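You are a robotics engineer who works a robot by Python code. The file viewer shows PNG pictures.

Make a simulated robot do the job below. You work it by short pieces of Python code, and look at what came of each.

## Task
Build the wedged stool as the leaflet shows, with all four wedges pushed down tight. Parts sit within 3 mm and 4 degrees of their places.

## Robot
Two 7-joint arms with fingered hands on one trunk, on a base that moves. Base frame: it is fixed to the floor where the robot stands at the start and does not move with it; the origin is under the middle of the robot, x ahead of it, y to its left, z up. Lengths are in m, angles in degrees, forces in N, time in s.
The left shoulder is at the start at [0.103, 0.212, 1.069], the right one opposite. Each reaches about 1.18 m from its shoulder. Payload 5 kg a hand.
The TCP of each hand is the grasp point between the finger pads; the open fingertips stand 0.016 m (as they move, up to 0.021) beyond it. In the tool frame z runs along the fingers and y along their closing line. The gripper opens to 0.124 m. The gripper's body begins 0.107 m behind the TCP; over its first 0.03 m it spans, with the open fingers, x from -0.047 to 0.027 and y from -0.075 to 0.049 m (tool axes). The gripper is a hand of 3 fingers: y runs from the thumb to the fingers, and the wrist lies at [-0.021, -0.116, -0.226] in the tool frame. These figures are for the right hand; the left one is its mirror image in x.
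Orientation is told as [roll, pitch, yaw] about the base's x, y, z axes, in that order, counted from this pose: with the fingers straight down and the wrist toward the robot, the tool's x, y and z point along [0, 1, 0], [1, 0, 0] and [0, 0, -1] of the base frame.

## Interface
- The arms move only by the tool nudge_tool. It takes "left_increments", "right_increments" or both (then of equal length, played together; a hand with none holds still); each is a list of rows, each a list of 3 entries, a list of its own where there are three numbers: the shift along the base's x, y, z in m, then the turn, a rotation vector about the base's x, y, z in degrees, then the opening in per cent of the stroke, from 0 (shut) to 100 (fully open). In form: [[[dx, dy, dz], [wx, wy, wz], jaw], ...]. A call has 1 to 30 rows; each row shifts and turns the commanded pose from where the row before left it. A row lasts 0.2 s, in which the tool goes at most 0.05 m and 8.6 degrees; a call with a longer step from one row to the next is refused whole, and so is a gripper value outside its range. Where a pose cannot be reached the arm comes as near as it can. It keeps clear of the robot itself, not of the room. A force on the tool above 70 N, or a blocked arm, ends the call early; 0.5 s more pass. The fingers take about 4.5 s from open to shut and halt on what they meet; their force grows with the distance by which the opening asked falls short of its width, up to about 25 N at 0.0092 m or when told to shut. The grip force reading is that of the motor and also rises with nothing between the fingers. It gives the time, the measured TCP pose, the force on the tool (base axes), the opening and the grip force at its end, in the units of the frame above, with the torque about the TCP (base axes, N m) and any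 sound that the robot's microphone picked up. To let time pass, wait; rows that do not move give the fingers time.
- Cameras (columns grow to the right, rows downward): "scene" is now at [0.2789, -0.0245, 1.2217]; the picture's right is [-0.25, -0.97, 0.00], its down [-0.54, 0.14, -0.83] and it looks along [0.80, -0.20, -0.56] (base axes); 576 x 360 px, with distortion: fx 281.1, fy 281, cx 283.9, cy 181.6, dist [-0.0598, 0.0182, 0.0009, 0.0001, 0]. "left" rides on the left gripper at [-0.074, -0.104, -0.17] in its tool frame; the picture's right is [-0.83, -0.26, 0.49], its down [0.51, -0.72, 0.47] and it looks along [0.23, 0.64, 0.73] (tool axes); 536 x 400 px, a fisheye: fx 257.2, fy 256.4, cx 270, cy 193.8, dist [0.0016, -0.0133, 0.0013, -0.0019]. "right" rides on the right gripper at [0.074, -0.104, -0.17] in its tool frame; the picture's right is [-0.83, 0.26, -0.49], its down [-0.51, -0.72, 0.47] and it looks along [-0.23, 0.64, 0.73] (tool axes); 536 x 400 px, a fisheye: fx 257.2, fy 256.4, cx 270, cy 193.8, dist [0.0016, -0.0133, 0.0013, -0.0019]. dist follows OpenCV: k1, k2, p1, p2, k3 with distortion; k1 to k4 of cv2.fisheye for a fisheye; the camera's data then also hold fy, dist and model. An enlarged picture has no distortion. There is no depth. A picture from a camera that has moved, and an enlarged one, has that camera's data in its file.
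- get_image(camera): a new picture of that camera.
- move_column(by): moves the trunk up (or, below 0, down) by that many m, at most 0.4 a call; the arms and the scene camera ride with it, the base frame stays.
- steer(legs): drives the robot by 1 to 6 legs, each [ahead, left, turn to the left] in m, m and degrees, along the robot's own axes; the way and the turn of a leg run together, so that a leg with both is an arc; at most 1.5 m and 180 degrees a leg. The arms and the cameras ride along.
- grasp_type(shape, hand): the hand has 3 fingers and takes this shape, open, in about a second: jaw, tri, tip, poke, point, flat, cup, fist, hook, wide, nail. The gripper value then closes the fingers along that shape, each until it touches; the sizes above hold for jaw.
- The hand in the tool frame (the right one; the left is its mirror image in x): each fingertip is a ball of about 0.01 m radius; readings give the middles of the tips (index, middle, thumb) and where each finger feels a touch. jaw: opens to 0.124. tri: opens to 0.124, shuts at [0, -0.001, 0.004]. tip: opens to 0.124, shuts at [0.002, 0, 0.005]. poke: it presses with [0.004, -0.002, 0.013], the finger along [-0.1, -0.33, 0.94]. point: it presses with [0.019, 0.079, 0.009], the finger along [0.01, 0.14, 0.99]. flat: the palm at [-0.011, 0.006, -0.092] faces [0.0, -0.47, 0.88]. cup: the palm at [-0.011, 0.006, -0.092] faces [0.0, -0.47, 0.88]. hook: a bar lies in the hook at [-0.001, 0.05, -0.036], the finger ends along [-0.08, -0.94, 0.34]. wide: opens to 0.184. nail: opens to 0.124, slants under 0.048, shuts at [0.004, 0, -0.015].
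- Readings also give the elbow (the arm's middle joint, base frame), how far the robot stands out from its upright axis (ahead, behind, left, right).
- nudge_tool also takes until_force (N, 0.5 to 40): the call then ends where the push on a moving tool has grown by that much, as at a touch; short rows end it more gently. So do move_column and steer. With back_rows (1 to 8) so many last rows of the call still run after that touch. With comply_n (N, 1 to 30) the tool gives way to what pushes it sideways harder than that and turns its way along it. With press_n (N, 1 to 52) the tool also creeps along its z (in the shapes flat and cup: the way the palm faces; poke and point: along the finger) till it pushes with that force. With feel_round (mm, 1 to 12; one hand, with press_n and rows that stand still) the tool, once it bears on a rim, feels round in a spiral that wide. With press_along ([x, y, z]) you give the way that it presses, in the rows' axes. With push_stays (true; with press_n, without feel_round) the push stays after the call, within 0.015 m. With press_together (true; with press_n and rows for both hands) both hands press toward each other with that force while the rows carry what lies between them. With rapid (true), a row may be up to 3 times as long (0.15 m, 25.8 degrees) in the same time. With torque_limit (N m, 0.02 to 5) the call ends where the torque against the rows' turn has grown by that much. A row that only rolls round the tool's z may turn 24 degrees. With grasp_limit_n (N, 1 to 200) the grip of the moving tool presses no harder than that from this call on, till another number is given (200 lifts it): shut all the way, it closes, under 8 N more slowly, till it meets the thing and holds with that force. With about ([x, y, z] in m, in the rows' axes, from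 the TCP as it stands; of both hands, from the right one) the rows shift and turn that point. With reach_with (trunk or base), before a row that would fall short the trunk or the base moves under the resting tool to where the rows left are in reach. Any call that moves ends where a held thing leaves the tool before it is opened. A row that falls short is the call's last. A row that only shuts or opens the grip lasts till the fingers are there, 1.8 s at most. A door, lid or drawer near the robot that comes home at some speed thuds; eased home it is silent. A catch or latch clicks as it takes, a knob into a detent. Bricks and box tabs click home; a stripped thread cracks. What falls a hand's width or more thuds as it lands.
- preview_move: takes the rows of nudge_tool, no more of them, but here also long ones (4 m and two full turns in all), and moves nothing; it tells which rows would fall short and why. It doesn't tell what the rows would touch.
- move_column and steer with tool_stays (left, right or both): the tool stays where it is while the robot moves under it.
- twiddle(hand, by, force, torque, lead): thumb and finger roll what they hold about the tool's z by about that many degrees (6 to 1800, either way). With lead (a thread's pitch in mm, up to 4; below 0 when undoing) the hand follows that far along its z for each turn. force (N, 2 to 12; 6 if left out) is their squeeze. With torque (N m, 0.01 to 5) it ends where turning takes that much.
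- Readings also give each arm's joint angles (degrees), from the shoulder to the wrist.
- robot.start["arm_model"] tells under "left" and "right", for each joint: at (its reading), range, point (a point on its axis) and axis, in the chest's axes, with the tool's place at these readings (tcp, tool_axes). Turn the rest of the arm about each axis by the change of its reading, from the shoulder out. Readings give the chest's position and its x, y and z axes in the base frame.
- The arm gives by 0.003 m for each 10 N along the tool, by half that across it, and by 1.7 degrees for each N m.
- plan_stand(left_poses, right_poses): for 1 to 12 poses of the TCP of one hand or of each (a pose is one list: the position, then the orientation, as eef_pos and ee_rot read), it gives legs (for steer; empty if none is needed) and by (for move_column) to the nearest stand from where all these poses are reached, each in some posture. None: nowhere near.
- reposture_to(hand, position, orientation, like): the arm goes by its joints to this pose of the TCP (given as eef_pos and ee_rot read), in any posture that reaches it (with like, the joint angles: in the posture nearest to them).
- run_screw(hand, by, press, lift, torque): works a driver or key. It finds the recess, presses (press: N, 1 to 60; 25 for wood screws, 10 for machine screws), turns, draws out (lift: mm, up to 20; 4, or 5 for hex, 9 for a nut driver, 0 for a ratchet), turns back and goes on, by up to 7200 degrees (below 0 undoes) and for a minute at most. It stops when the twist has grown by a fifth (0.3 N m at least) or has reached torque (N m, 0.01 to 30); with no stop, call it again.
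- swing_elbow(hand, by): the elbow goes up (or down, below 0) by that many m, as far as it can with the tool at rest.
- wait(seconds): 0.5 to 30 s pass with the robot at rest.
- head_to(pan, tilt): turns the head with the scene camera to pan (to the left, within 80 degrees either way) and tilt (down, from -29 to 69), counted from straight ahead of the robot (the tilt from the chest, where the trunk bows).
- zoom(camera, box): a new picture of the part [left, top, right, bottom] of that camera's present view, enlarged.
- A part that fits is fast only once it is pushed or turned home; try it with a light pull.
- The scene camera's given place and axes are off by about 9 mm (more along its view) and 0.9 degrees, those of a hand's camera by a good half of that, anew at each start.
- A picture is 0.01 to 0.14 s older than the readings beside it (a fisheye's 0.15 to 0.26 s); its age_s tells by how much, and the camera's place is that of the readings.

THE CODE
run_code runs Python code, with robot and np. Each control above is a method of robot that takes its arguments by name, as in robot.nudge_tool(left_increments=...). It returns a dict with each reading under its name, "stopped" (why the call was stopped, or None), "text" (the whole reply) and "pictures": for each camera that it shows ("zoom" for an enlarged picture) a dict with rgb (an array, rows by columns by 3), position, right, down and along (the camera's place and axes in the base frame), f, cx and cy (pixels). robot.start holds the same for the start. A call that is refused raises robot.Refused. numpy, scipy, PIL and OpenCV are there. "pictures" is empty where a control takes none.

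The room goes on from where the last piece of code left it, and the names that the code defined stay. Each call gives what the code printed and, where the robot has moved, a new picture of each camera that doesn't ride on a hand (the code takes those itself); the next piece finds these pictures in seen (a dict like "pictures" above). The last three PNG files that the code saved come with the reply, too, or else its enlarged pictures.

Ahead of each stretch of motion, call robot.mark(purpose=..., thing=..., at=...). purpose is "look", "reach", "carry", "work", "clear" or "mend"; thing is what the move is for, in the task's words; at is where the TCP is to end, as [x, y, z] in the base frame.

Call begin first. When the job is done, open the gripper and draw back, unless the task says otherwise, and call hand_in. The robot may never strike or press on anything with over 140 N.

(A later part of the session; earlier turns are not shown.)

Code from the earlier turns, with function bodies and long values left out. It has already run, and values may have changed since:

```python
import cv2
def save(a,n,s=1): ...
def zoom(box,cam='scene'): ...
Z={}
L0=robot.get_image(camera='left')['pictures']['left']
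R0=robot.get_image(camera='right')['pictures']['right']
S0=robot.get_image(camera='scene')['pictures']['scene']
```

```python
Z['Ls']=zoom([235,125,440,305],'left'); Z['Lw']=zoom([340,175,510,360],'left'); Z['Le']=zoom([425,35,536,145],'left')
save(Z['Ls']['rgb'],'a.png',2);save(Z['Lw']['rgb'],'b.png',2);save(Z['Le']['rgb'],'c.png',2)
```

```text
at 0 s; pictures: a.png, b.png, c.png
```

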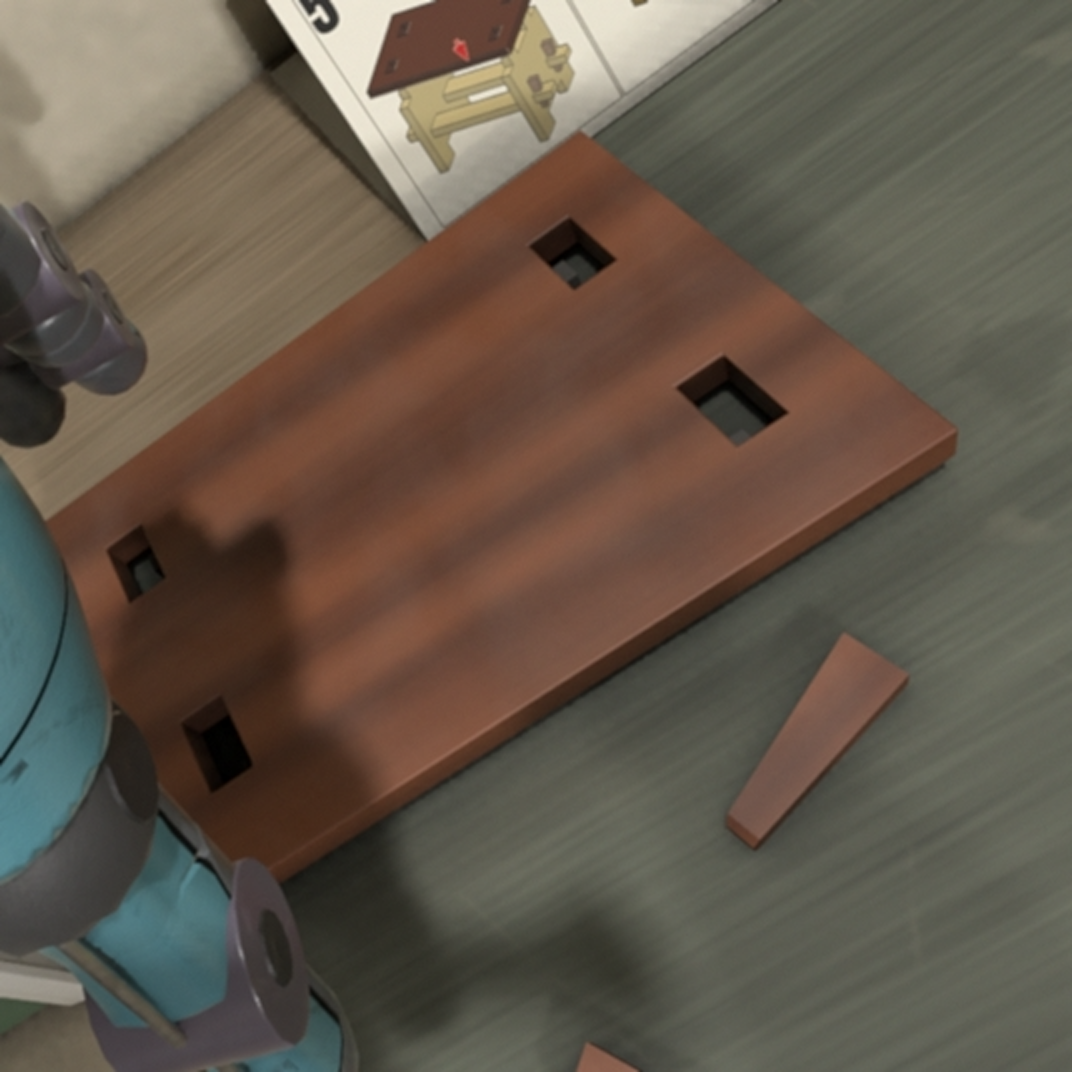

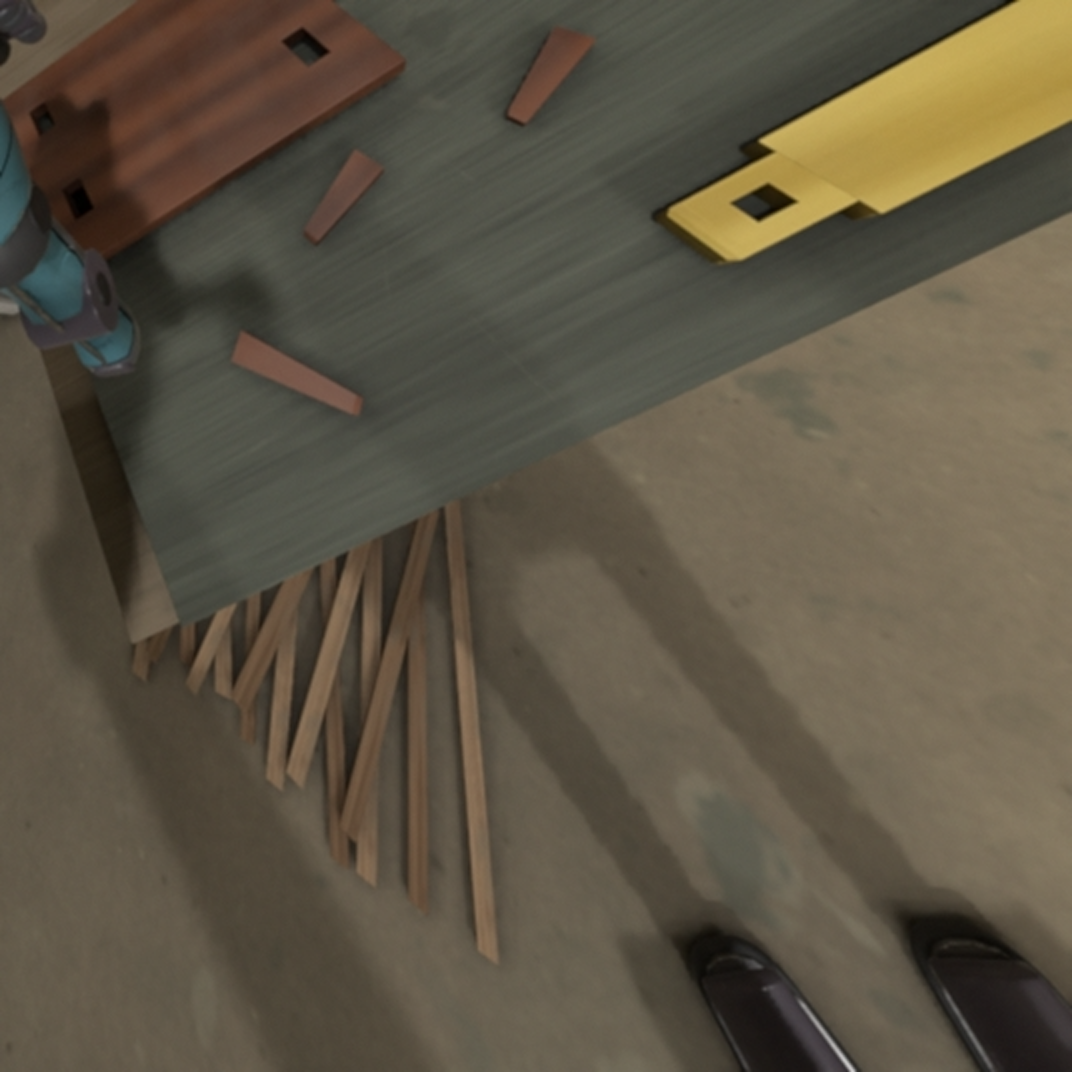

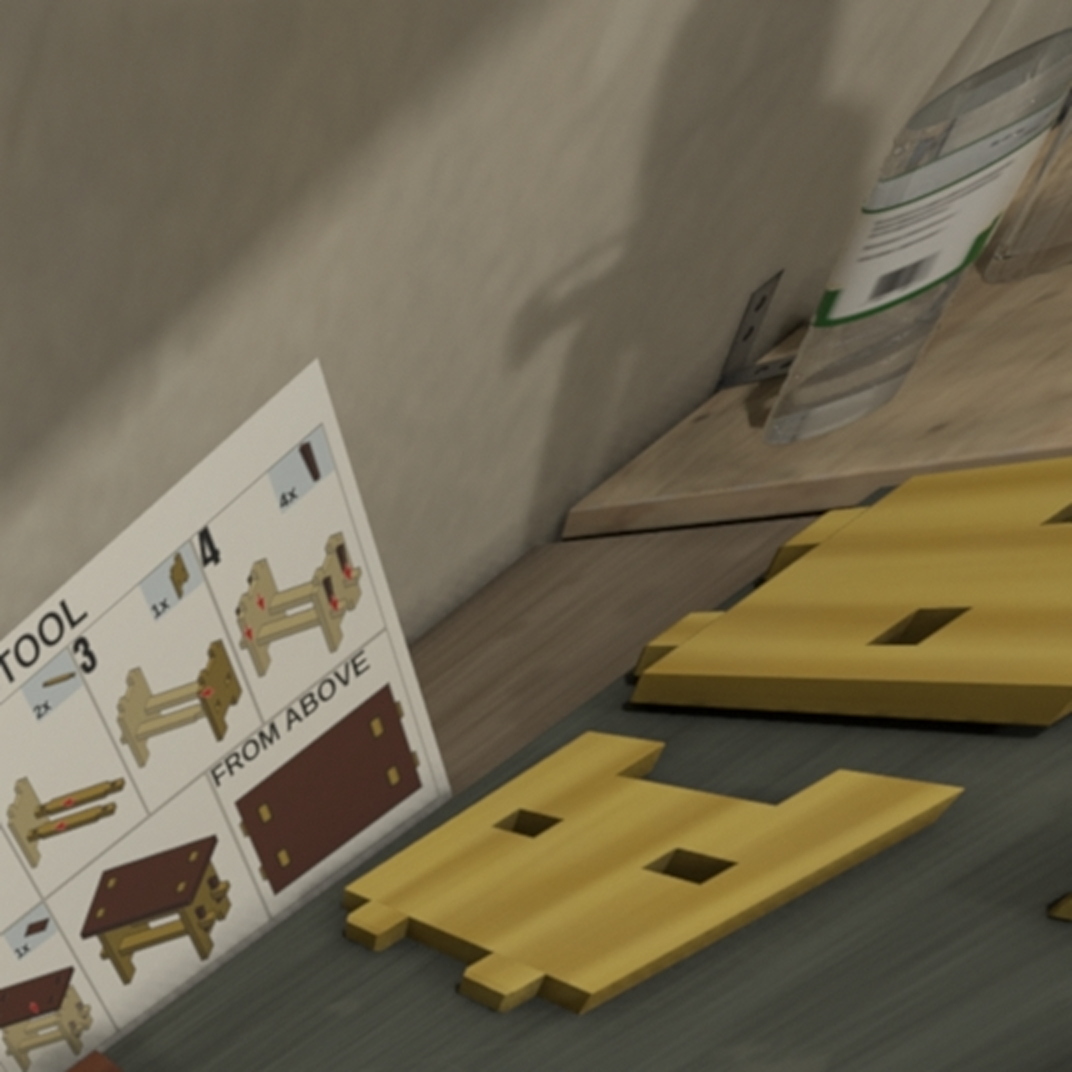

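```python
from scipy.spatial.transform import Rotation as Rot
from scipy.optimize import least_squares
np.set_printoptions(precision=4,suppress=True,linewidth=160)
def camR(p):
    R=np.array([p['right'],p['down'],p['along']]).T
    U,_,Vt=np.linalg.svd(R); return U@Vt
def proj(p,X,c=None,s=2):
    R=camR(p); t=np.array(p['position'],float)
    if c is not None:
        t=t+R@c[:3]; R=R@Rot.from_rotvec(c[3:6]).as_matrix()
    Y=(np.atleast_2d(X)-t)@R
    x=Y[:,0]/Y[:,2]; y=Y[:,1]/Y[:,2]
    fy=p.get('fy',p['f'])
    if p.get('model')=='fisheye':
        r=np.hypot(Y[:,0],Y[:,1]); th=np.arctan2(r,Y[:,2]); k=p['dist']
        td=th*(1+k[0]*th**2+k[1]*th**4+k[2]*th**6+k[3]*th**8); x=Y[:,0]/r*td; y=Y[:,1]/r*td
    elif p.get('model')=='radial':
        k1,k2,p1,p2,k3=p['dist']; r2=x*x+y*y; d=1+k1*r2+k2*r2**2+k3*r2**3
        x,y=x*d+2*p1*x*y+p2*(r2+2*x*x), y*d+p1*(r2+2*y*y)+2*p2*x*y
    uv=np.c_[p['f']*x+p['cx'],fy*y+p['cy']]
    return (uv+0.5)*s-0.5
def ray(p,uv,c=None,s=2):
    R=camR(p); t=np.array(p['position'],float)
    if c is not None:
        t=t+R@c[:3]; R=R@Rot.from_rotvec(c[3:6]).as_matrix()
    u=(np.array(uv,float)+0.5)/s-0.5
    d=R@np.array([(u[0]-p['cx'])/p['f'],(u[1]-p['cy'])/p['f'],1]); return t,d/np.linalg.norm(d)
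def onz(p,uv,z,c=None,s=2):
    t,d=ray(p,uv,c,s); return t+d*(z-t[2])/d[2]
def tri(rs):
    A=np.zeros((3,3));b=np.zeros(3)
    for t,d in rs:
        M=np.eye(3)-np.outer(d,d);A+=M;b+=M@t
    return np.linalg.solve(A,b)
obs={}
def add(pre,view,names,uvs):
    for n,uv in zip(names.split(),uvs): obs.setdefault(pre+'.'+n,[]).append((view,uv))
N='A B C D E F G H n1 n2 n3 n4 f1 f2 f3 f4'
add('E1','e1',N,[(345,513),(1057,414),(964,333),(845,347),(706,217),(810,203),(737,138),(127,210),(648,414),(725,403),(676,352),(600,361),(501,257),(573,248),(530,204),(461,211)])
add('E1','Re',N,[(152,449),(525,662),(571,611),(515,576),(587,490),(640,521),(675,481),(377,286),(373,526),(410,549),(444,519),(407,495),(474,431),(508,452),(535,427),(502,405)])
add('E1','Le',N,[(591,992),(964,788),(839,770),(777,803),(620,777),(664,743),(587,732),(346,889),(700,883),(738,863),(679,848),(643,867),(535,837),(562,820),(521,809),(495,825)])
N='A B C D E F G H l1 l2 l3 l4 r1 r2 r3 r4'
add('E2','e2',N,[(93,266),(477,513),(633,484),(556,436),(818,390),(904,435),(1046,407),(603,188),(349,360),(442,346),(485,371),(391,387),(636,314),(724,298),(770,322),(682,338)])
add('E2','Re',N,[(757,504),(655,709),(739,750),(760,712),(898,787),(888,832),(965,868),(1014,655),(758,618),(806,644),(797,667),(748,640),(909,702),(953,726),(948,748),(902,723)])
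N='lf ln rf rn l1 l2 l3 l4 r1 r2 r3 r4'
add('R1','r1',N,[(244,380),(296,465),(848,245),(926,316),(144,436),(211,422),(222,443),(154,459),(919,259),(971,248),(991,266),(939,279)])
add('R1','Rr',N,[(410,416),(321,470),(877,623),(832,679),(279,392),(333,416),(309,429),(255,405),(893,657),(928,672),(916,685),(881,670)])
add('R1','Lw','lf ln l1 l2 l3 l4',[(757,141),(881,213),(731,203),(767,183),(797,202),(760,222)])
add('R2','r2',N,[(189,354),(265,408),(643,262),(734,309),(129,388),(176,379),(196,394),(149,404),(709,271),(747,264),(770,276),(732,284)])
add('R2','Rr2',N,[(331,237),(277,328),(840,485),(818,576),(212,220),(266,247),(252,269),(196,242),(869,535),(911,556),(907,577),(864,556)])
add('S','seat','fr nr a1 a2 a3 a4 b1 b2 b3 b4 c1 c2 c3 c4 d1 d2 d3 d4 fl nl',[(999,106),(1090,332),(884,159),(937,152),(946,185),(892,194),(913,265),(971,257),(984,298),(924,308),(239,259),(304,250),(295,290),(229,300),(200,387),(270,377),(260,427),(187,438),(163,231),(49,523)])
add('S','Ls','fr nr a1 a2 a3 a4 b1 b2 b3 b4 c1 c2 c3 c4 d1 d2 d3 d4',[(581,131),(957,430),(528,246),(570,216),(616,260),(575,290),(676,388),(724,354),(789,412),(740,447),(107,550),(141,525),(165,577),(131,603),(182,724),(220,696),(252,765),(214,793)])
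add('S','Rr','fr nr a1 a2 a3 a4 b1 b2 b3 b4',[(694,60),(430,173),(562,24),(599,43),(558,58),(521,39),(423,69),(468,92),(420,110),(374,88)])
def camof(v): return 'left' if v[0]=='L' else 'right' if v[0]=='R' else 'scene'
names=list(obs); parts=['E1','E2','R1','R2','S']
X0=np.array([tri([ray(Z[v],uv) for v,uv in obs[n]]) if len(obs[n])>1 else onz(Z[obs[n][0][0]],obs[n][0][1],0.85) for n in names])
for pt in parts: print(pt,np.mean([X0[i] for i,n in enumerate(names) if n.startswith(pt+'.')],0))
ci={'scene':0,'left':1,'right':2}
def res(x):
    C=x[:18].reshape(3,6); zs=x[18:23]; P=x[23:].reshape(-1,2); out=[]
    for i,n in enumerate(names):
        X=np.r_[P[i],zs[parts.index(n.split('.')[0])]]
        for v,uv in obs[n]: out+=list((proj(Z[v],X,C[ci[camof(v)]])[0]-uv)/1.5)
    for k,s in zip(range(3),(1,.55,.55)):
        out+=list(C[k,:3]/(0.006*s))+list(C[k,3:]/(np.radians(.6)*s))
    return np.array(out)
sol=least_squares(res,np.r_[np.zeros(18),[.85]*5,X0[:,:2].ravel()],loss='soft_l1')
C=sol.x[:18].reshape(3,6); zs=sol.x[18:23]; P=sol.x[23:].reshape(-1,2)
print(C[:,:3],np.degrees(C[:,3:]),zs,np.sqrt(np.mean(sol.fun**2)))
PT={n:np.r_[P[i],zs[parts.index(n.split('.')[0])]] for i,n in enumerate(names)}
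for n in names: print(n,PT[n])
CC={k:C[i] for k,i in ci.items()}
```

```text
E1 [ 0.9595 -0.3391  0.8906]
E2 [ 0.9523 -0.5343  0.9027]
R1 [ 0.7128 -0.2361  0.89  ]
R2 [ 0.808  -0.5209  0.8927]
S [0.9294 0.1225 0.8909]
[[ 0.0003 -0.0076 -0.0004]
 [ 0.001   0.0018  0.0022]
 [ 0.0007 -0.0002 -0.0013]] [[-0.0217 -0.7028  0.0785]
 [ 0.0906 -0.0232  0.2235]
 [-0.0678 -0.0068 -0.1513]] [0.8922 0.9003 0.892  0.892  0.9044] 0.6064492057712488
E1.A [ 0.8739 -0.2326  0.8922]
E1.B [ 0.8775 -0.4002  0.8922]
E1.C [ 0.9215 -0.3994  0.8922]
E1.D [ 0.9215 -0.3702  0.8922]
E1.E [ 0.9984 -0.368   0.8922]
E1.F [ 1.001  -0.397   0.8922]
E1.G [ 1.0451 -0.3964  0.8922]
E1.H [ 1.0408 -0.229   0.8922]
E1.n1 [ 0.9012 -0.3126  0.8922]
E1.n2 [ 0.9013 -0.3309  0.8922]
E1.n3 [ 0.9286 -0.3307  0.8922]
E1.n4 [ 0.9289 -0.3122  0.8922]
E1.f1 [ 0.9897 -0.3106  0.8922]
E1.f2 [ 0.9903 -0.3289  0.8922]
E1.f3 [ 1.0179 -0.3285  0.8922]
E1.f4 [ 1.018  -0.3103  0.8922]
E2.A [ 1.0566 -0.4381  0.9003]
E2.B [ 0.89   -0.4561  0.9003]
E2.C [ 0.8946 -0.4994  0.9003]
E2.D [ 0.924  -0.4975  0.9003]
E2.E [ 0.9316 -0.5752  0.9003]
E2.F [ 0.9028 -0.579   0.9003]
E2.G [ 0.9085 -0.6231  0.9003]
E2.H [ 1.0742 -0.605   0.9003]
E2.l1 [ 0.9795 -0.4725  0.9003]
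E2.l2 [ 0.9819 -0.5001  0.9003]
E2.l3 [ 0.9643 -0.502   0.9003]
E2.l4 [ 0.9615 -0.4742  0.9003]
E2.r1 [ 0.9886 -0.5607  0.9003]
E2.r2 [ 0.9918 -0.5889  0.9003]
E2.r3 [ 0.9745 -0.5909  0.9003]
E2.r4 [ 0.9711 -0.5628  0.9003]
R1.lf [ 0.7248 -0.1318  0.892 ]
R1.ln [ 0.684  -0.1363  0.892 ]
R1.rf [ 0.7458 -0.3302  0.892 ]
R1.rn [ 0.7063 -0.3345  0.892 ]
R1.l1 [ 0.7059 -0.0996  0.892 ]
R1.l2 [ 0.7079 -0.1181  0.892 ]
R1.l3 [ 0.6976 -0.119   0.892 ]
R1.l4 [ 0.6957 -0.1006  0.892 ]
R1.r1 [ 0.7332 -0.3473  0.892 ]
R1.r2 [ 0.7345 -0.3655  0.892 ]
R1.r3 [ 0.7242 -0.366   0.892 ]
R1.r4 [ 0.7226 -0.348   0.892 ]
R2.lf [ 0.8242 -0.4185  0.892 ]
R2.ln [ 0.7835 -0.4224  0.892 ]
R2.rf [ 0.8443 -0.6158  0.892 ]
R2.rn [ 0.8042 -0.6204  0.892 ]
R2.l1 [ 0.8067 -0.3863  0.892 ]
R2.l2 [ 0.8082 -0.4044  0.892 ]
R2.l3 [ 0.7978 -0.4055  0.892 ]
R2.l4 [ 0.796  -0.3872  0.892 ]
R2.r1 [ 0.8314 -0.6333  0.892 ]
R2.r2 [ 0.8331 -0.6514  0.892 ]
R2.r3 [ 0.8234 -0.6526  0.892 ]
R2.r4 [ 0.8215 -0.6343  0.892 ]
S.fr [ 1.0248 -0.0171  0.9044]
S.nr [ 0.8392 -0.0373  0.9044]
S.a1 [0.9865 0.0276 0.9044]
S.a2 [0.9883 0.0082 0.9044]
S.a3 [0.9584 0.0056 0.9044]
S.a4 [0.9562 0.0241 0.9044]
S.b1 [0.8975 0.0182 0.9044]
S.b2 [ 0.8999 -0.0012  0.9044]
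S.b3 [ 0.87   -0.0046  0.9044]
S.b4 [0.8674 0.0142 0.9044]
S.c1 [0.9628 0.2452 0.9044]
S.c2 [0.9647 0.2253 0.9044]
S.c3 [0.9351 0.2218 0.9044]
S.c4 [0.9325 0.2411 0.9044]
S.d1 [0.8739 0.235  0.9044]
S.d2 [0.8763 0.2159 0.9044]
S.d3 [0.8462 0.212  0.9044]
S.d4 [0.844  0.2309 0.9044]
S.fl [0.9927 0.2777 0.9044]
S.nl [0.8068 0.2569 0.9044]
at 0 s; pictures: none, as the robot has not moved
```

```python
def below(view,uv,X):
    t,d=ray(Z[view],uv,CC[camof(view)])
    # closest point on the vertical through X
    s=((X[:2]-t[:2])@d[:2])/(d[:2]@d[:2]); return (t+s*d)[2]
print('E1',below('e1',(343,582),PT['E1.A']),below('e1',(1048,481),PT['E1.B']),below('e1',(803,266),PT['E1.F']))
print('E2',below('e2',(465,580),PT['E2.B']),below('e2',(887,499),PT['E2.F']),below('e2',(84,328),PT['E2.A']))
print('R1',below('r1',(294,513),PT['R1.ln']),below('r1',(919,361),PT['R1.rn']))
print('S',below('seat',(73,570),PT['S.nl']),below('seat',(1096,376),PT['S.nr']))
zt=0.8745
def pz(view,uv,z): return onz(Z[view],uv,z,CC[camof(view)])
print('mat front',pz('w',(300,714),zt),pz('w',(1151,497),zt),pz('r2',(1086,450),zt),pz('r2',(60,713),zt),pz('Lw',(180,624),zt))
print('mat back',pz('Re',(1060,680),zt),pz('Re',(645,440),zt),pz('Re',(0,65),zt), 'left',pz('Lw',(95,380),zt))
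print('leaflet',pz('Re',(640,433),zt),pz('Ls',(425,240),zt-0.015))
print('tenons E1',[pz('e1',uv,.8922) for uv in [(307,461),(263,402),(198,410),(237,470),(188,295),(151,247),(88,254),(122,303)]])
print('tenon tips',[pz('e1',uv,.890) for uv in [(218,476),(184,425),(106,308),(78,268)]])
print('rail tenon',[pz('r1',uv,.892) for uv in [(248,393),(286,450),(100,492),(70,432),(862,253),(913,303),(1002,223),(1050,270)]])
print('rail tip',[pz('r1',uv,.890) for uv in [(85,499),(61,447)]],[pz('Rr2',uv,.890) for uv in [(112,232),(151,178),(94,357),(45,420)]])
Z['w1']=zoom([122,203,170,243]);Z['w2']=zoom([168,175,218,211]);Z['w3']=zoom([238,163,286,197]);Z['w4']=zoom([458,148,504,178])
def mont(ps,n,s=1):
    ims=[p['rgb'] if isinstance(p,dict) else p for p in ps]
    h=max(i.shape[0] for i in ims);w=max(i.shape[1] for i in ims)
    rows=(len(ims)+1)//2
    M=np.zeros((h*rows,w*2,3),np.uint8)
    for k,i in enumerate(ims): M[(k//2)*h:(k//2)*h+i.shape[0],(k%2)*w:(k%2)*w+i.shape[1]]=i
    save(M,n,s); print(n,'cell',w,h)
mont([Z['w1'],Z['w2'],Z['w3'],Z['w4']],'a.png')
Z['Lw1']=zoom([345,305,410,370],'left');Z['Lw2']=zoom([375,230,440,295],'left');Z['Lw3']=zoom([447,175,507,235],'left');Z['Rw4']=zoom([222,218,282,278],'right')
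mont([Z['Lw1'],Z['Lw2'],Z['Lw3'],Z['Rw4']],'b.png')
```

```text
E1 0.87527926377585 0.8756579698251088 0.8749583627275188
E2 0.8830719990049096 0.8834665012404035 0.882341922857788
R1 0.875293727923314 0.8748782371764654
S 0.8877018129818885 0.8871618338425665
mat front [0.6319 0.0998 0.8745] [ 0.654  -0.1065  0.8745] [ 0.7176 -0.6879  0.8745] [ 0.6746 -0.2946  0.8745] [0.6166 0.2568 0.8745]
mat back [ 1.1128 -0.6453  0.8745] [ 1.0803 -0.3668  0.8745] [ 1.0433 -0.0391  0.8745] left [0.7408 0.2672 0.8745]
leaflet [ 1.0829 -0.3624  0.8745] [1.0587 0.0564 0.8595]
tenons E1 [array([ 0.8985, -0.2318,  0.8922]), array([ 0.9285, -0.2309,  0.8922]), array([ 0.9283, -0.2156,  0.8922]), array([ 0.8983, -0.2159,  0.8922]), array([ 0.9879, -0.2301,  0.8922]), array([ 1.0173, -0.2289,  0.8922]), array([ 1.0172, -0.2128,  0.8922]), array([ 0.9876, -0.2136,  0.8922])]
tenon tips [array([ 0.9007, -0.2123,  0.89  ]), array([ 0.9262, -0.2118,  0.89  ]), array([ 0.9904, -0.2104,  0.89  ]), array([ 1.0145, -0.2095,  0.89  ])]
rail tenon [array([ 0.7182, -0.1316,  0.892 ]), array([ 0.6909, -0.1353,  0.892 ]), array([ 0.6859, -0.0836,  0.892 ]), array([ 0.7131, -0.0803,  0.892 ]), array([ 0.7408, -0.3321,  0.892 ]), array([ 0.7122, -0.3334,  0.892 ]), array([ 0.7456, -0.383 ,  0.892 ]), array([ 0.7179, -0.3825,  0.892 ])]
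rail tip [array([ 0.6865, -0.0796,  0.89  ]), array([ 0.7097, -0.0771,  0.89  ])] [array([ 0.7852, -0.366 ,  0.89  ]), array([ 0.8103, -0.3634,  0.89  ]), array([ 0.7441, -0.3865,  0.89  ]), array([ 0.7189, -0.3878,  0.89  ])]
a.png cell 576 358
b.png cell 536 536
at 0 s; pictures: a.png, b.png
```

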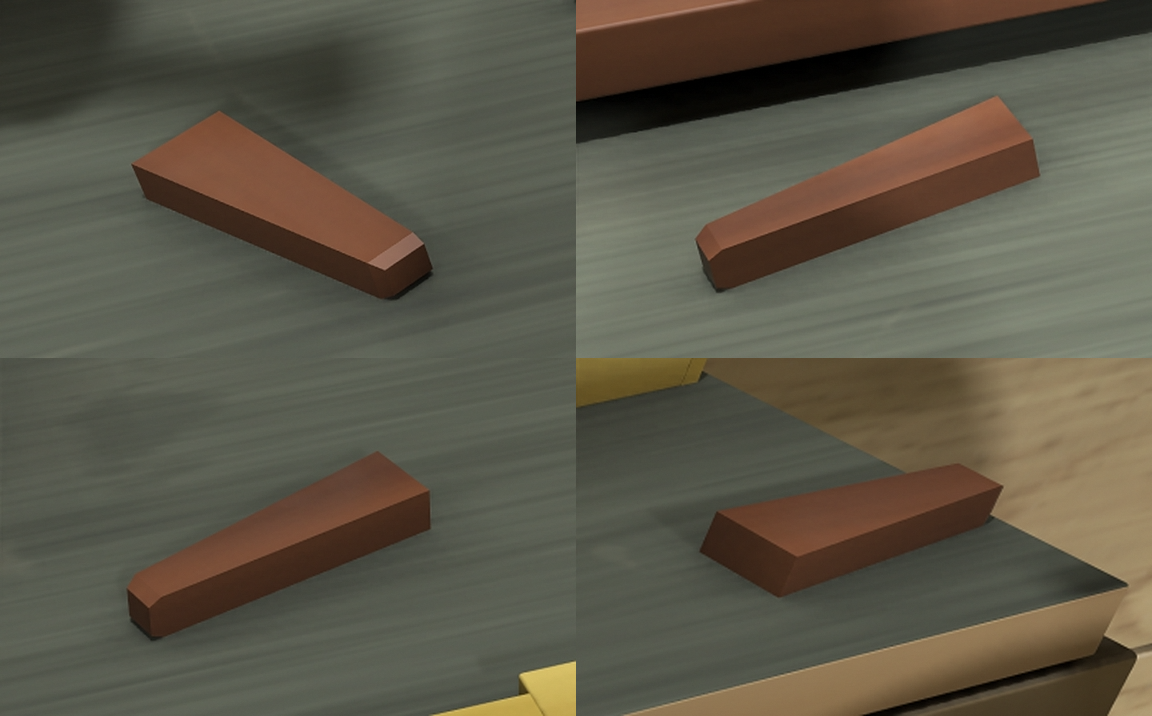

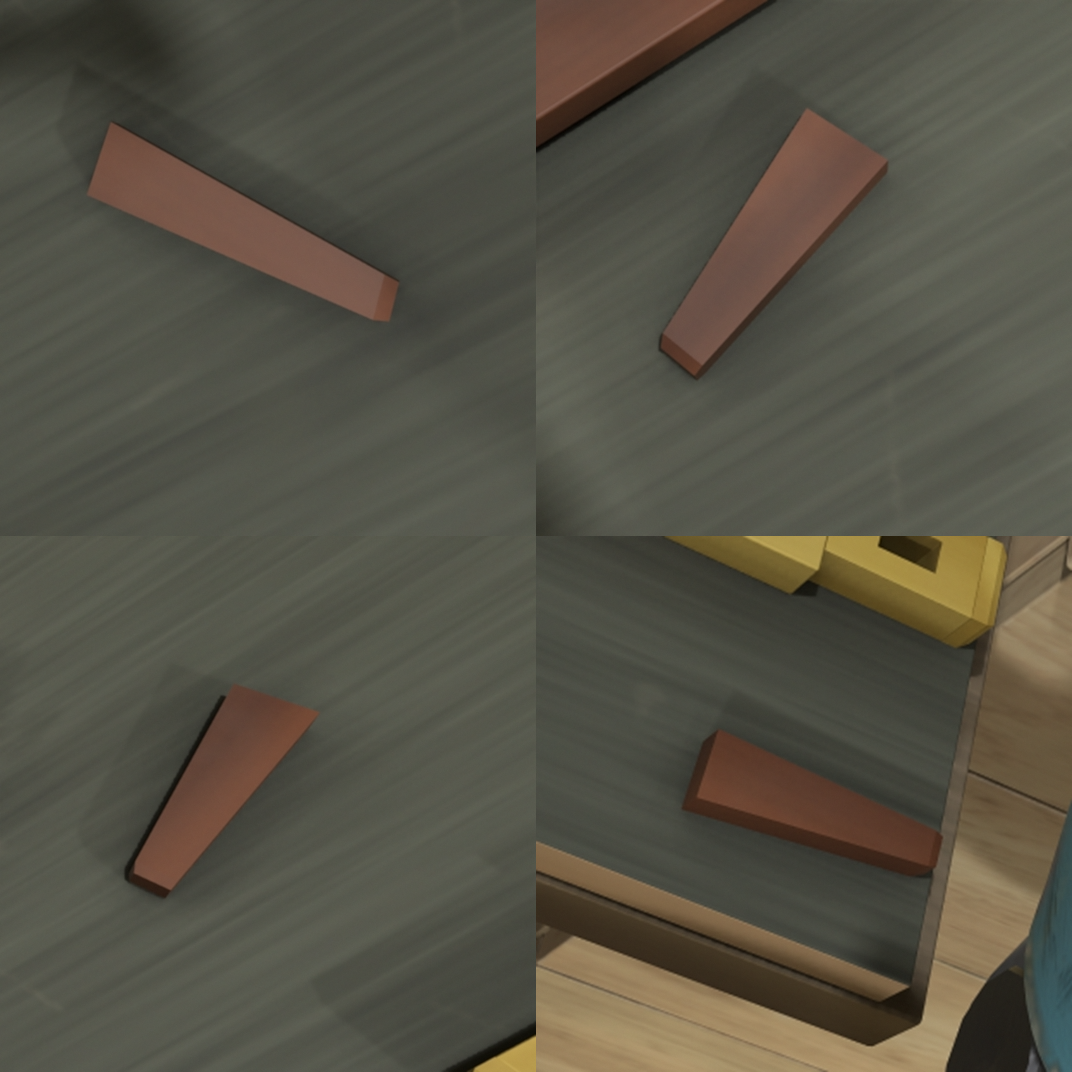

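```python
def pz1(view,uv,z): return onz(Z[view],uv,z,CC[camof(view)],s=1)
W={'w1':{'w1':[(132,164),(219,111),(413,232),(368,262)],'Lw1':[(88,194),(112,122),(385,273),(373,319)]},
'w2':{'w2':[(997-576,95),(1032-576,139),(723-576,250),(707-576,224)],'Lw2':[(807-536,108),(888-536,162),(703-536,365),(664-536,334)]},
'w3':{'w3':[(378,451-358),(430,490-358),(162,596-358),(138,574-358)],'Lw3':[(233,684-536),(319,712-536),(171,890-536),(133,872-536)]},
'w4':{'w4':[(718-576,512-358),(797-576,557-358),(1001-576,485-358),(958-576,463-358)],'Rw4':[(719-536,729-536),(696-536,797-536),(929-536,865-536),(936-536,830-536)]}}
WP={}
for w in W:
    vs=list(W[w])
    T=np.array([tri([ray(Z[v],W[w][v][i],CC[camof(v)],s=1) for v in vs]) for i in range(4)])
    print(w,T[:,2])
    for v in vs:
        Q=np.array([pz1(v,uv,0.884) for uv in W[w][v]])[:,:2]
        ang=lambda a,b: np.degrees(np.arccos(a@b/np.linalg.norm(a)/np.linalg.norm(b)))
        print(v,Q.ravel(),'head',np.linalg.norm(Q[0]-Q[1]).round(4),'tip',np.linalg.norm(Q[2]-Q[3]).round(4),'len',np.linalg.norm(Q[0]-Q[3]).round(4),np.linalg.norm(Q[1]-Q[2]).round(4),'ang0',ang(Q[1]-Q[0],Q[3]-Q[0]).round(1),'ang1',ang(Q[0]-Q[1],Q[2]-Q[1]).round(1))
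        WP[w]=Q
t,d=ray(Z['w3'],(430,528-358),CC['scene'],1); X=pz1('w3',(430,490-358),.884); print((t+d*((X[:2]-t[:2])@d[:2])/(d[:2]@d[:2])))
Z['sl1']=zoom([255,188,300,218]);Z['sl2']=zoom([362,165,404,193]);Z['lf1']=zoom([283,52,323,84]);Z['lf2']=zoom([240,102,285,134])
mont([Z['sl1'],Z['sl2'],Z['lf1'],Z['lf2']],'a.png')
Z['Rs1']=zoom([105,162,145,202],'right');Z['Rs2']=zoom([142,148,182,188],'right');Z['Rs3']=zoom([243,198,283,238],'right');Z['Ls1']=zoom([496,226,536,268],'left')
mont([Z['Rs1'],Z['Rs2'],Z['Rs3'],Z['Ls1']],'b.png')
```

```text
w1 [0.8844 0.8846 0.8845 0.8847]
w1 [0.7209 0.1643 0.7344 0.1498 0.6851 0.105  0.6784 0.1126] head 0.0198 tip 0.0102 len 0.0669 0.0665 ang0 82.3 ang1 89.5
Lw1 [0.7205 0.164  0.7337 0.1493 0.6846 0.1046 0.6775 0.1125] head 0.0197 tip 0.0106 len 0.0671 0.0664 ang0 81.7 ang1 90.5
w2 [0.8846 0.8847 0.8844 0.8847]
w2 [0.807  0.0217 0.7881 0.0147 0.7643 0.0765 0.7742 0.0802] head 0.0201 tip 0.0106 len 0.0671 0.0662 ang0 81.2 ang1 90.7
Lw2 [0.8062 0.0214 0.7872 0.0146 0.7638 0.0764 0.7732 0.0802] head 0.0202 tip 0.0102 len 0.0674 0.0661 ang0 80.5 ang1 91.0
w3 [0.884  0.8841 0.8843 0.8847]
w3 [ 0.8224 -0.1239  0.8042 -0.1315  0.7791 -0.0701  0.7882 -0.0665] head 0.0197 tip 0.0098 len 0.0668 0.0663 ang0 82.0 ang1 89.4
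Lw3 [ 0.8222 -0.1236  0.804  -0.1315  0.777  -0.0668  0.7856 -0.0633] head 0.0198 tip 0.0093 len 0.0705 0.0701 ang0 82.1 ang1 89.3
w4 [0.884  0.8841 0.884  0.8842]
w4 [ 0.7508 -0.6135  0.7312 -0.6147  0.7453 -0.6803  0.7555 -0.6796] head 0.0196 tip 0.0102 len 0.0663 0.0671 ang0 90.6 ang1 81.4
Rw4 [ 0.7515 -0.6134  0.7317 -0.6144  0.7459 -0.6803  0.756  -0.6792] head 0.0198 tip 0.0101 len 0.066 0.0674 ang0 90.9 ang1 80.8
[ 0.8043 -0.1313  0.8742]
a.png cell 576 358
b.png cell 536 536
at 0 s; pictures: a.png, b.png
```

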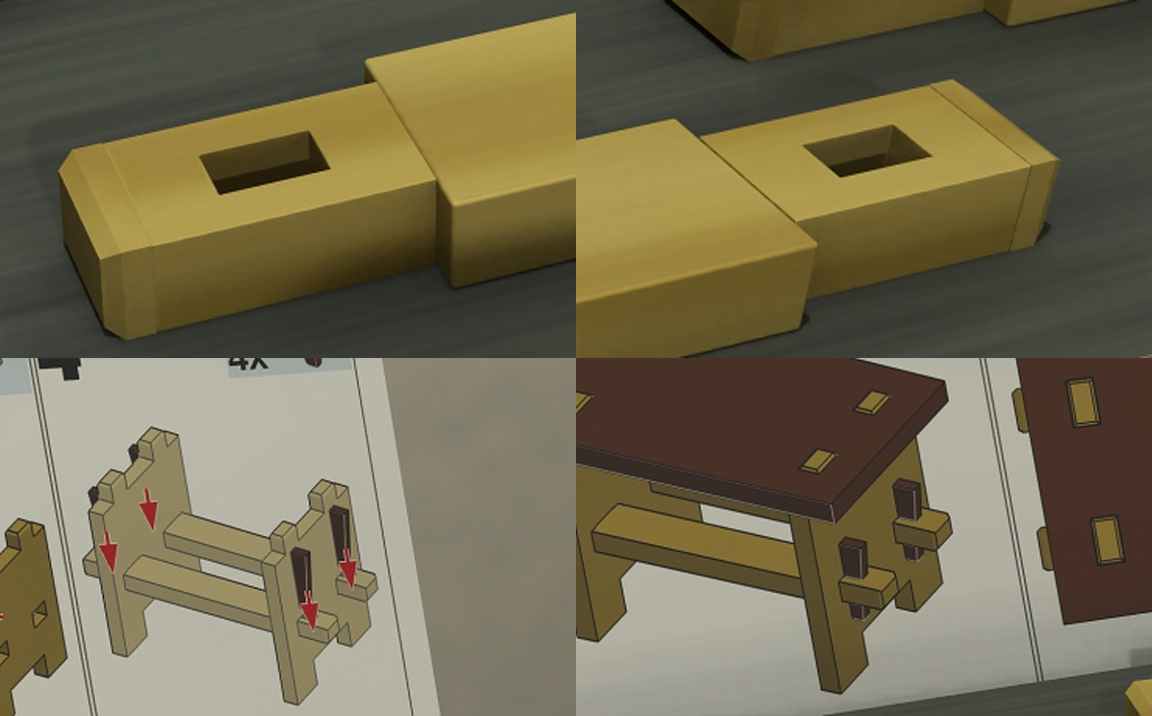

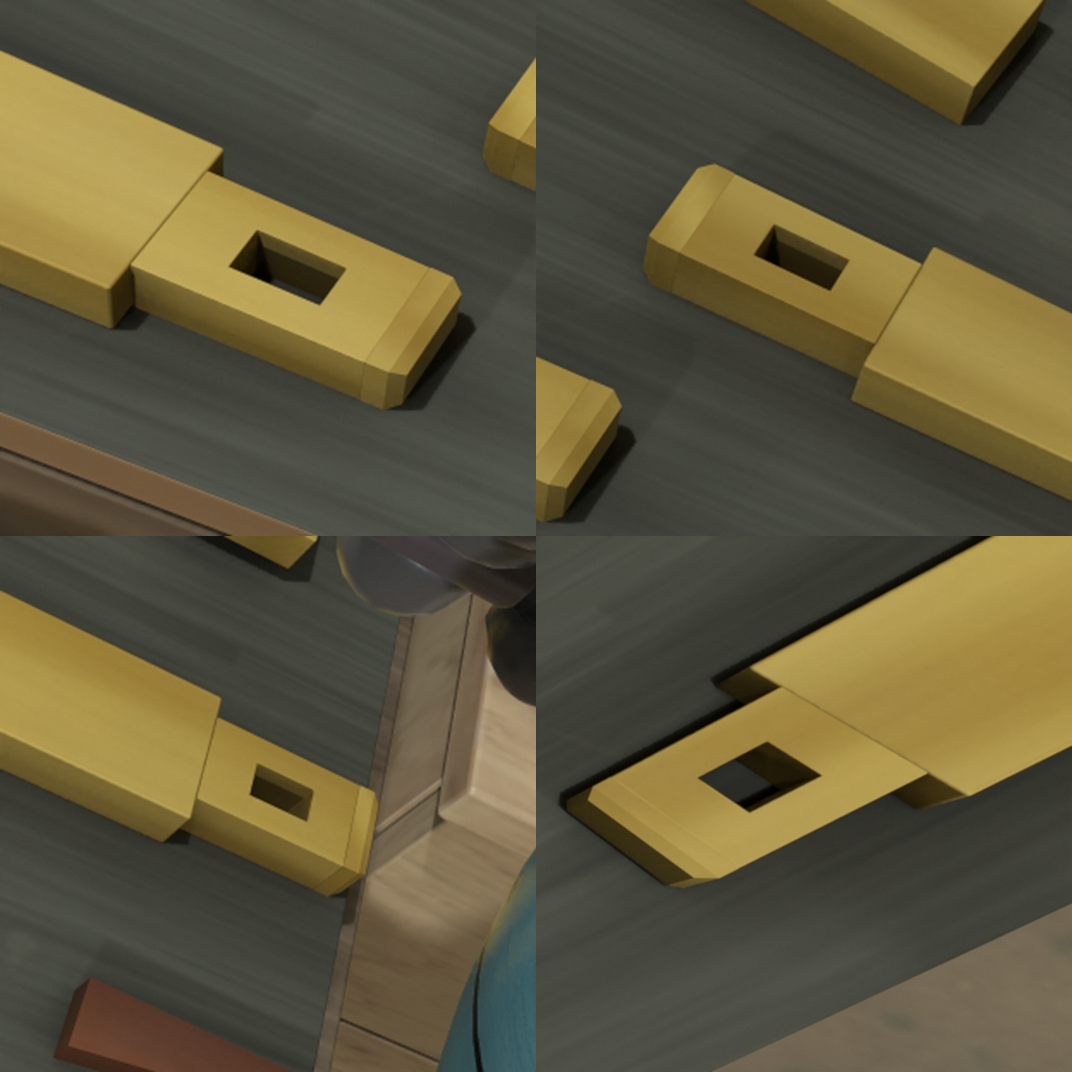

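```python
def rayg(p,uv,c=None,s=2):
    if 'model' not in p: return ray(p,uv,c,s)
    R=camR(p); t=np.array(p['position'],float)
    if c is not None:
        t=t+R@c[:3]; R=R@Rot.from_rotvec(c[3:6]).as_matrix()
    u=(np.array(uv,float)+0.5)/s-0.5
    x=(u[0]-p['cx'])/p['f']; y=(u[1]-p['cy'])/p['fy']
    if p['model']=='fisheye':
        td=np.hypot(x,y); th=td; k=p['dist']
        for _ in range(30): th=td/(1+k[0]*th**2+k[1]*th**4+k[2]*th**6+k[3]*th**8)
        d=np.array([x/td*np.sin(th),y/td*np.sin(th),np.cos(th)])
    else:
        q=cv2.undistortPoints(np.array([[[x,y]]]),np.eye(3),np.array(p['dist']))[0,0]; d=np.r_[q,1]
    d=R@d; return t,d/np.linalg.norm(d)
print('table corner',tri([rayg(S0,(57,594),CC['scene']),ray(Z['Lw'],(132,643),CC['left'])]))
print('wall',pz('seat',(137,126),.863),pz('seat',(795,38),.863),pz('e2',(262,70),.863))
print('leaflet top',tri([rayg(S0,(347,85),CC['scene']),rayg(L0,(492,75),CC['left'])]),tri([rayg(S0,(617,70),CC['scene']),rayg(R0,(511,29),CC['right'])]))
print('bottle cap',tri([rayg(S0,(833,96),CC['scene']),rayg(R0,(714,211),CC['right'])]))
print('cabinet',tri([ray(Z['e2'],(333,36),CC['scene']),rayg(R0,(605,231),CC['right'])]))
w0=pz('seat',(795,38),.863); nb=np.array([np.cos(np.radians(6.1)),np.sin(np.radians(6.1)),0])
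def onplane(r,p0,n): t,d=r; return t+d*((p0-t)@n)/(d@n)
print('bracket L',onplane(rayg(L0,(88,172),CC['left']),w0,nb),'R',onplane(rayg(R0,(818,55),CC['right']),w0,nb))
AM=robot.start['arm_model']
def fk(h,q):
    m=AM[h]; R=np.eye(3); t=np.zeros(3); pts=[]
    for i in range(7):
        a=np.array(m['axis'][i]); a=a/np.linalg.norm(a); p=np.array(m['point'][i])
        pts.append(R@p+t)
        Ri=Rot.from_rotvec(a*np.radians(q[i]-m['at'][i])).as_matrix()
        t=R@(p-Ri@p)+t; R=R@Ri
    return R@np.array(m['tcp'])+t, R@np.array(m['tool_axes']).T, np.array(pts)
R00=np.array([[0,1,0],[1,0,0],[0,0,-1.]]).T
def rpy2R(r): return Rot.from_euler('xyz',r,degrees=True).as_matrix()@R00
def R2rpy(R): return Rot.from_matrix(R@R00.T).as_euler('xyz',degrees=True)
st=robot.start
Rc=np.array(st['chest axes']).T; pc=np.array(st['chest position'])
for h in ('left','right'):
    p,R,pts=fk(h,st[h+'_joint angles']); print(Rc@p+pc,R2rpy(Rc@R)); print(pts@Rc.T+pc)
print(robot.plan_stand(right_poses=[[.959,-.305,.89,0,0,1],[.985,-.53,.90,0,0,-84],[.745,-.65,.89,0,0,6],[.80,-.45,.97,90,0,6]],left_poses=[[.78,-.22,.99,-90,0,6],[.9,.28,.9,-30,0,6],[.70,.135,.89,0,0,-48]]))
```

```text
table corner [0.6105 0.2989 0.856 ]
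wall [1.1967 0.3575 0.863 ] [1.2257 0.0761 0.863 ] [ 1.3007 -0.6229  0.863 ]
leaflet top [1.1826 0.0705 1.1232] [ 1.2409 -0.3421  1.1169]
bottle cap [ 1.214  -0.7382  1.0711]
cabinet [ 1.3149 -0.6562  0.8691]
bracket L [1.1882 0.4272 1.3506] R [ 1.3097 -0.7096  1.3552]
[0.8014 0.1593 1.0981] [0.0385 0.0886 0.0092]
[[0.1035 0.128  1.0689]
 [0.1035 0.2118 1.0689]
 [0.2247 0.2825 1.0388]
 [0.5246 0.4293 0.9946]
 [0.5987 0.359  1.0986]
 [0.6859 0.1805 1.3238]
 [0.719  0.1806 1.2799]]
[ 0.6088 -0.5686  1.1614] [ 0.0345  0.0962 -0.101 ]
[[ 0.1035 -0.1279  1.0689]
 [ 0.1035 -0.2116  1.0689]
 [ 0.1017 -0.3537  1.089 ]
 [ 0.1272 -0.6829  1.1556]
 [ 0.2487 -0.6763  1.236 ]
 [ 0.4934 -0.5899  1.387 ]
 [ 0.5264 -0.5899  1.343 ]]
{'stopped': None, 'text': 'legs: [[0.15, 0.0, 0.0]]\nby: 0.0', 'legs': [[0.15, 0.0, 0.0]], 'by': 0.0, 'pictures': {}}
at 0 s; pictures: scene
```

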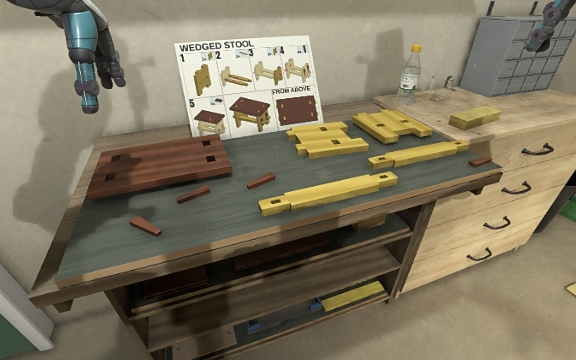

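```python
def ik(h,p,R,pc,Rc,q0,wreg=0.002,qm=None):
    rg=np.array(AM[h]['range'],float); 
    if qm is None: qm=np.array(q0,float)
    def f(q):
        pp,RR,_=fk(h,q)
        return np.r_[(Rc@pp+pc-p)*100,Rot.from_matrix((Rc@RR)@R.T).as_rotvec()*30,(q-qm)*wreg]
    s=least_squares(f,np.clip(q0,rg[:,0]+1e-3,rg[:,1]-1e-3),bounds=(rg[:,0],rg[:,1]),max_nfev=60)
    _,_,pts=fk(h,s.x)
    return s.x,np.linalg.norm(s.fun[:6]),pts@Rc.T+pc
def chest(x,y,hd,dz):
    bow=37*(1-dz/0.306); Rz=Rot.from_euler('z',hd,degrees=True).as_matrix()
    return np.array([x,y,1.081+dz])+Rz@np.array([0.0875-0.1*dz/.306,0,0]),Rz@Rot.from_euler('y',bow,degrees=True).as_matrix()
poses=[('right',[.959,-.29,.87,0,0,1]),('right',[.8,-.26,1.06,90,0,6]),('right',[.715,-.26,.89,0,0,6]),('right',[1.015,-.53,.88,0,0,-84]),('right',[.8,-.45,.99,90,0,6]),('right',[.745,-.655,.89,30,0,6]),
('left',[.775,-.215,1.03,0,0,-84]),('left',[.79,-.085,.89,-30,0,22]),('left',[.70,.135,.89,0,0,-48]),('left',[.9,.28,.9,-30,0,6]),('left',[.82,-.19,1.02,-60,0,6])]
for stand in [(.17,-.2,6,0),(.22,-.2,6,.15),(.28,-.2,6,.28)]:
    pc_,Rc_=chest(*stand); print(stand)
    for h,P_ in poses:
        q,e,pts=ik(h,np.array(P_[:3]),rpy2R(P_[3:]),pc_,Rc_,np.array([50,55,0,85,60,-60,20.]))
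        print(h,P_,q.round(0),round(e,2),'elbow',pts[3].round(2),'wr',pts[5].round(2))
```

```text
(0.17, -0.2, 6, 0)
right [0.959, -0.29, 0.87, 0, 0, 1] [  85.   31.  -30.  115.   31. -108.   43.] 0.0 elbow [ 0.65 -0.59  0.81] wr [ 0.84 -0.31  1.1 ]
right [0.8, -0.26, 1.06, 90, 0, 6] [ 53.  35.   5. 134.  81. -54.  76.] 0.0 elbow [ 0.47 -0.66  0.7 ] wr [ 0.71 -0.5   1.04]
right [0.715, -0.26, 0.89, 0, 0, 6] [  98.   44.  -50.  144.   55. -115.   76.] 2.02 elbow [ 0.66 -0.68  0.92] wr [ 0.63 -0.28  1.12]
right [1.015, -0.53, 0.88, 0, 0, -84] [ 131.   52.  -91.   93.   62. -115.  124.] 0.0 elbow [ 0.66 -0.72  1.09] wr [ 0.98 -0.42  1.11]
right [0.8, -0.45, 0.99, 90, 0, 6] [ 38.  36.  28. 122. 108. -64.  48.] 0.0 elbow [ 0.36 -0.69  0.69] wr [ 0.71 -0.69  0.97]
right [0.745, -0.655, 0.89, 30, 0, 6] [ 30.  48.  47. 119.  86. -96.  18.] 0.0 elbow [ 0.32 -0.77  0.77] wr [ 0.64 -0.8   1.07]
left [0.775, -0.215, 1.03, 0, 0, -84] [ 104.   14.  -36.  112.   86. -105.   -5.] 0.0 elbow [0.68 0.16 0.91] wr [ 0.78 -0.1   1.26]
left [0.79, -0.085, 0.89, -30, 0, 22] [  73.   27.  -27.  140.   31. -108.   79.] 0.0 elbow [0.51 0.25 0.74] wr [ 0.63 -0.01  1.07]
left [0.7, 0.135, 0.89, 0, 0, -48] [ 62.  63.  -6. 131.  89. -85.  -6.] 0.0 elbow [0.33 0.46 0.89] wr [0.64 0.24 1.12]
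left [0.9, 0.28, 0.9, -30, 0, 6] [ 70.  54.  -5. 101.  75. -80.  28.] 0.0 elbow [0.4  0.42 0.85] wr [0.77 0.4  1.08]
left [0.82, -0.19, 1.02, -60, 0, 6] [ 75.  16. -19. 133.  47. -88.  79.] 0.0 elbow [0.55 0.17 0.73] wr [0.68 0.   1.11]
(0.22, -0.2, 6, 0.15)
right [0.959, -0.29, 0.87, 0, 0, 1] [ 53.  32. -33. 113.  22. -94.  43.] 0.0 elbow [ 0.58 -0.61  0.9 ] wr [ 0.84 -0.31  1.1 ]
right [0.8, -0.26, 1.06, 90, 0, 6] [ 18.  29.   4. 129.  86. -48.  51.] 0.0 elbow [ 0.36 -0.63  0.81] wr [ 0.71 -0.5   1.04]
right [0.715, -0.26, 0.89, 0, 0, 6] [  43.   36.  -39.  144.   19. -110.   55.] 1.18 elbow [ 0.52 -0.64  0.87] wr [ 0.62 -0.29  1.11]
right [1.015, -0.53, 0.88, 0, 0, -84] [  84.   49.  -68.   92.   43. -115.  122.] 0.0 elbow [ 0.65 -0.71  1.09] wr [ 0.98 -0.42  1.11]
right [0.8, -0.45, 0.99, 90, 0, 6] [ 12.  25.  27. 115. 107. -69.  29.] 0.0 elbow [ 0.31 -0.62  0.8 ] wr [ 0.71 -0.69  0.97]
right [0.745, -0.655, 0.89, 30, 0, 6] [  3.  38.  42. 117.  78. -86.   5.] 0.0 elbow [ 0.26 -0.72  0.87] wr [ 0.64 -0.8   1.07]
left [0.775, -0.215, 1.03, 0, 0, -84] [ 73.  21. -43. 117.  78. -95. -13.] 0.0 elbow [0.62 0.21 0.98] wr [ 0.78 -0.1   1.26]
left [0.79, -0.085, 0.89, -30, 0, 22] [ 33.  28. -27. 137.  17. -89.  70.] 0.0 elbow [0.37 0.24 0.82] wr [ 0.63 -0.01  1.07]
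left [0.7, 0.135, 0.89, 0, 0, -48] [ 24.  66.  -9. 130.  78. -67. -14.] 0.0 elbow [0.26 0.46 1.03] wr [0.64 0.24 1.12]
left [0.9, 0.28, 0.9, -30, 0, 6] [ 38.  51.  -5.  98.  72. -68.  20.] 0.0 elbow [0.35 0.4  0.95] wr [0.77 0.4  1.08]
left [0.82, -0.19, 1.02, -60, 0, 6] [ 38.  18. -19. 132.  42. -73.  66.] 0.0 elbow [0.42 0.17 0.8 ] wr [0.68 0.   1.11]
(0.28, -0.2, 6, 0.28)
right [0.959, -0.29, 0.87, 0, 0, 1] [ 27.  31. -35. 109.  14. -81.  44.] 0.0 elbow [ 0.54 -0.61  0.99] wr [ 0.84 -0.31  1.1 ]
right [0.8, -0.26, 1.06, 90, 0, 6] [ -7.  22.   4. 122.  94. -48.  28.] 0.0 elbow [ 0.29 -0.59  0.92] wr [ 0.71 -0.5   1.04]
right [0.715, -0.26, 0.89, 0, 0, 6] [  8.  35. -39. 139.   2. -93.  51.] 0.0 elbow [ 0.41 -0.66  0.96] wr [ 0.6  -0.29  1.12]
right [1.015, -0.53, 0.88, 0, 0, -84] [  38.   35.  -35.   88.   10. -115.  106.] 0.0 elbow [ 0.6  -0.64  1.05] wr [ 0.98 -0.42  1.11]
right [0.8, -0.45, 0.99, 90, 0, 6] [ -7.  17.  27. 105. 106. -74.  13.] 0.0 elbow [ 0.29 -0.57  0.91] wr [ 0.71 -0.69  0.97]
right [0.745, -0.655, 0.89, 30, 0, 6] [  67.   99. -106.  111.  148.  -13.  -40.] 0.01 elbow [ 0.33 -0.89  1.37] wr [ 0.64 -0.8   1.07]
left [0.775, -0.215, 1.03, 0, 0, -84] [ 47.  27. -50. 119.  71. -84. -19.] 0.0 elbow [0.57 0.24 1.06] wr [ 0.78 -0.1   1.26]
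left [0.79, -0.085, 0.89, -30, 0, 22] [ -1.  20. -21. 129.   8. -72.  58.] 0.0 elbow [0.26 0.17 0.91] wr [ 0.63 -0.01  1.07]
left [0.7, 0.135, 0.89, 0, 0, -48] [  5.  71. -26. 125.  71. -47. -18.] 0.0 elbow [0.26 0.46 1.19] wr [0.64 0.24 1.12]
left [0.9, 0.28, 0.9, -30, 0, 6] [ 14.  47.  -5.  93.  72. -58.  11.] 0.0 elbow [0.33 0.37 1.04] wr [0.77 0.4  1.08]
left [0.82, -0.19, 1.02, -60, 0, 6] [  7.  19. -20. 127.  41. -58.  54.] 0.0 elbow [0.33 0.16 0.91] wr [0.68 0.   1.11]
at 0 s; pictures: none, as the robot has not moved
```

```python
robot.mark(purpose='reach',thing='first end of the stool',at=[0.959,-0.283,0.885])
r=robot.move_column(by=0.26)
print(r['text'])
```

```text
time_s: 3.7
left_eef_pos: [0.8017, 0.1599, 1.3561]
left_ee_rot: [-0.1, 0.3, 0.0]
left_contact_force: [0.2, 0.2, 0.1]
left_moment: [-0.03, 0.02, 0.02]
left_finger_gap: 0.1235
left_gripper_force: 0.1
left_shape: jaw
left_fingertips: [[-0.0095, 0.0706, 0.0037], [0.0153, 0.0721, 0.005], [0.0, -0.0719, 0.003]]
left_joint angles: [91.9, 23.4, -31.6, 91.6, 39.9, -112.6, 32.3]
left_elbow: [0.4806, 0.3841, 1.2487]
right_eef_pos: [0.6102, -0.5695, 1.4205]
right_ee_rot: [-0.2, -0.1, 0.1]
right_contact_force: [1.3, 0.3, -1.0]
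right_moment: [-0.04, 0.02, 0.0]
right_finger_gap: 0.1237
right_gripper_force: 0.0
right_shape: jaw
right_fingertips: [[0.0088, 0.0711, 0.0031], [-0.0162, 0.0719, 0.0054], [-0.0002, -0.072, 0.0018]]
right_joint angles: [16.2, 110.4, 20.3, 96.4, 104.6, -69.9, 13.8]
right_elbow: [0.0763, -0.6568, 1.5098]
trunk travel left (down, up): [-0.517, 0.046]
robot x, y, heading: [-0.0007, 0.0028, -0.0]
stands out: [0.898, 0.26, 0.477, 0.739]
chest position: [0.0219, 0.0007, 1.3377]
chest axes: [[0.9572, 0.0002, -0.2895], [-0.0001, 1.0, 0.0004], [0.2895, -0.0003, 0.9572]]
head pan, tilt: [-14.3, 34.2]
at 4 s; pictures: scene
```

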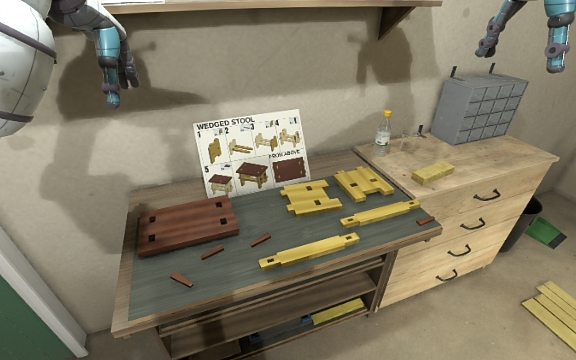

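```python
def img(c): return robot.get_image(camera=c)['pictures'][c]
S1=img('scene');L1=img('left');R1=img('right')
save(S1['rgb'],'a.png',2);save(L1['rgb'],'b.png',2);save(R1['rgb'],'c.png',2)
print({k:v for k,v in S1.items() if k!='rgb'})
```

```text
{'position': array([ 0.1819, -0.0251,  1.5072]), 'right': array([-0.2475, -0.9689, -0.0001]), 'down': array([-0.5449,  0.1393, -0.8268]), 'along': array([ 0.8011, -0.2046, -0.5624]), 'f': 281.1, 'cx': 283.9, 'cy': 181.6, 'fy': 281.0, 'dist': array([-0.0598,  0.0182,  0.0009,  0.0001,  0.    ]), 'model': 'radial', 'age_s': 0.02}
at 4 s; pictures: a.png, b.png, c.png
```

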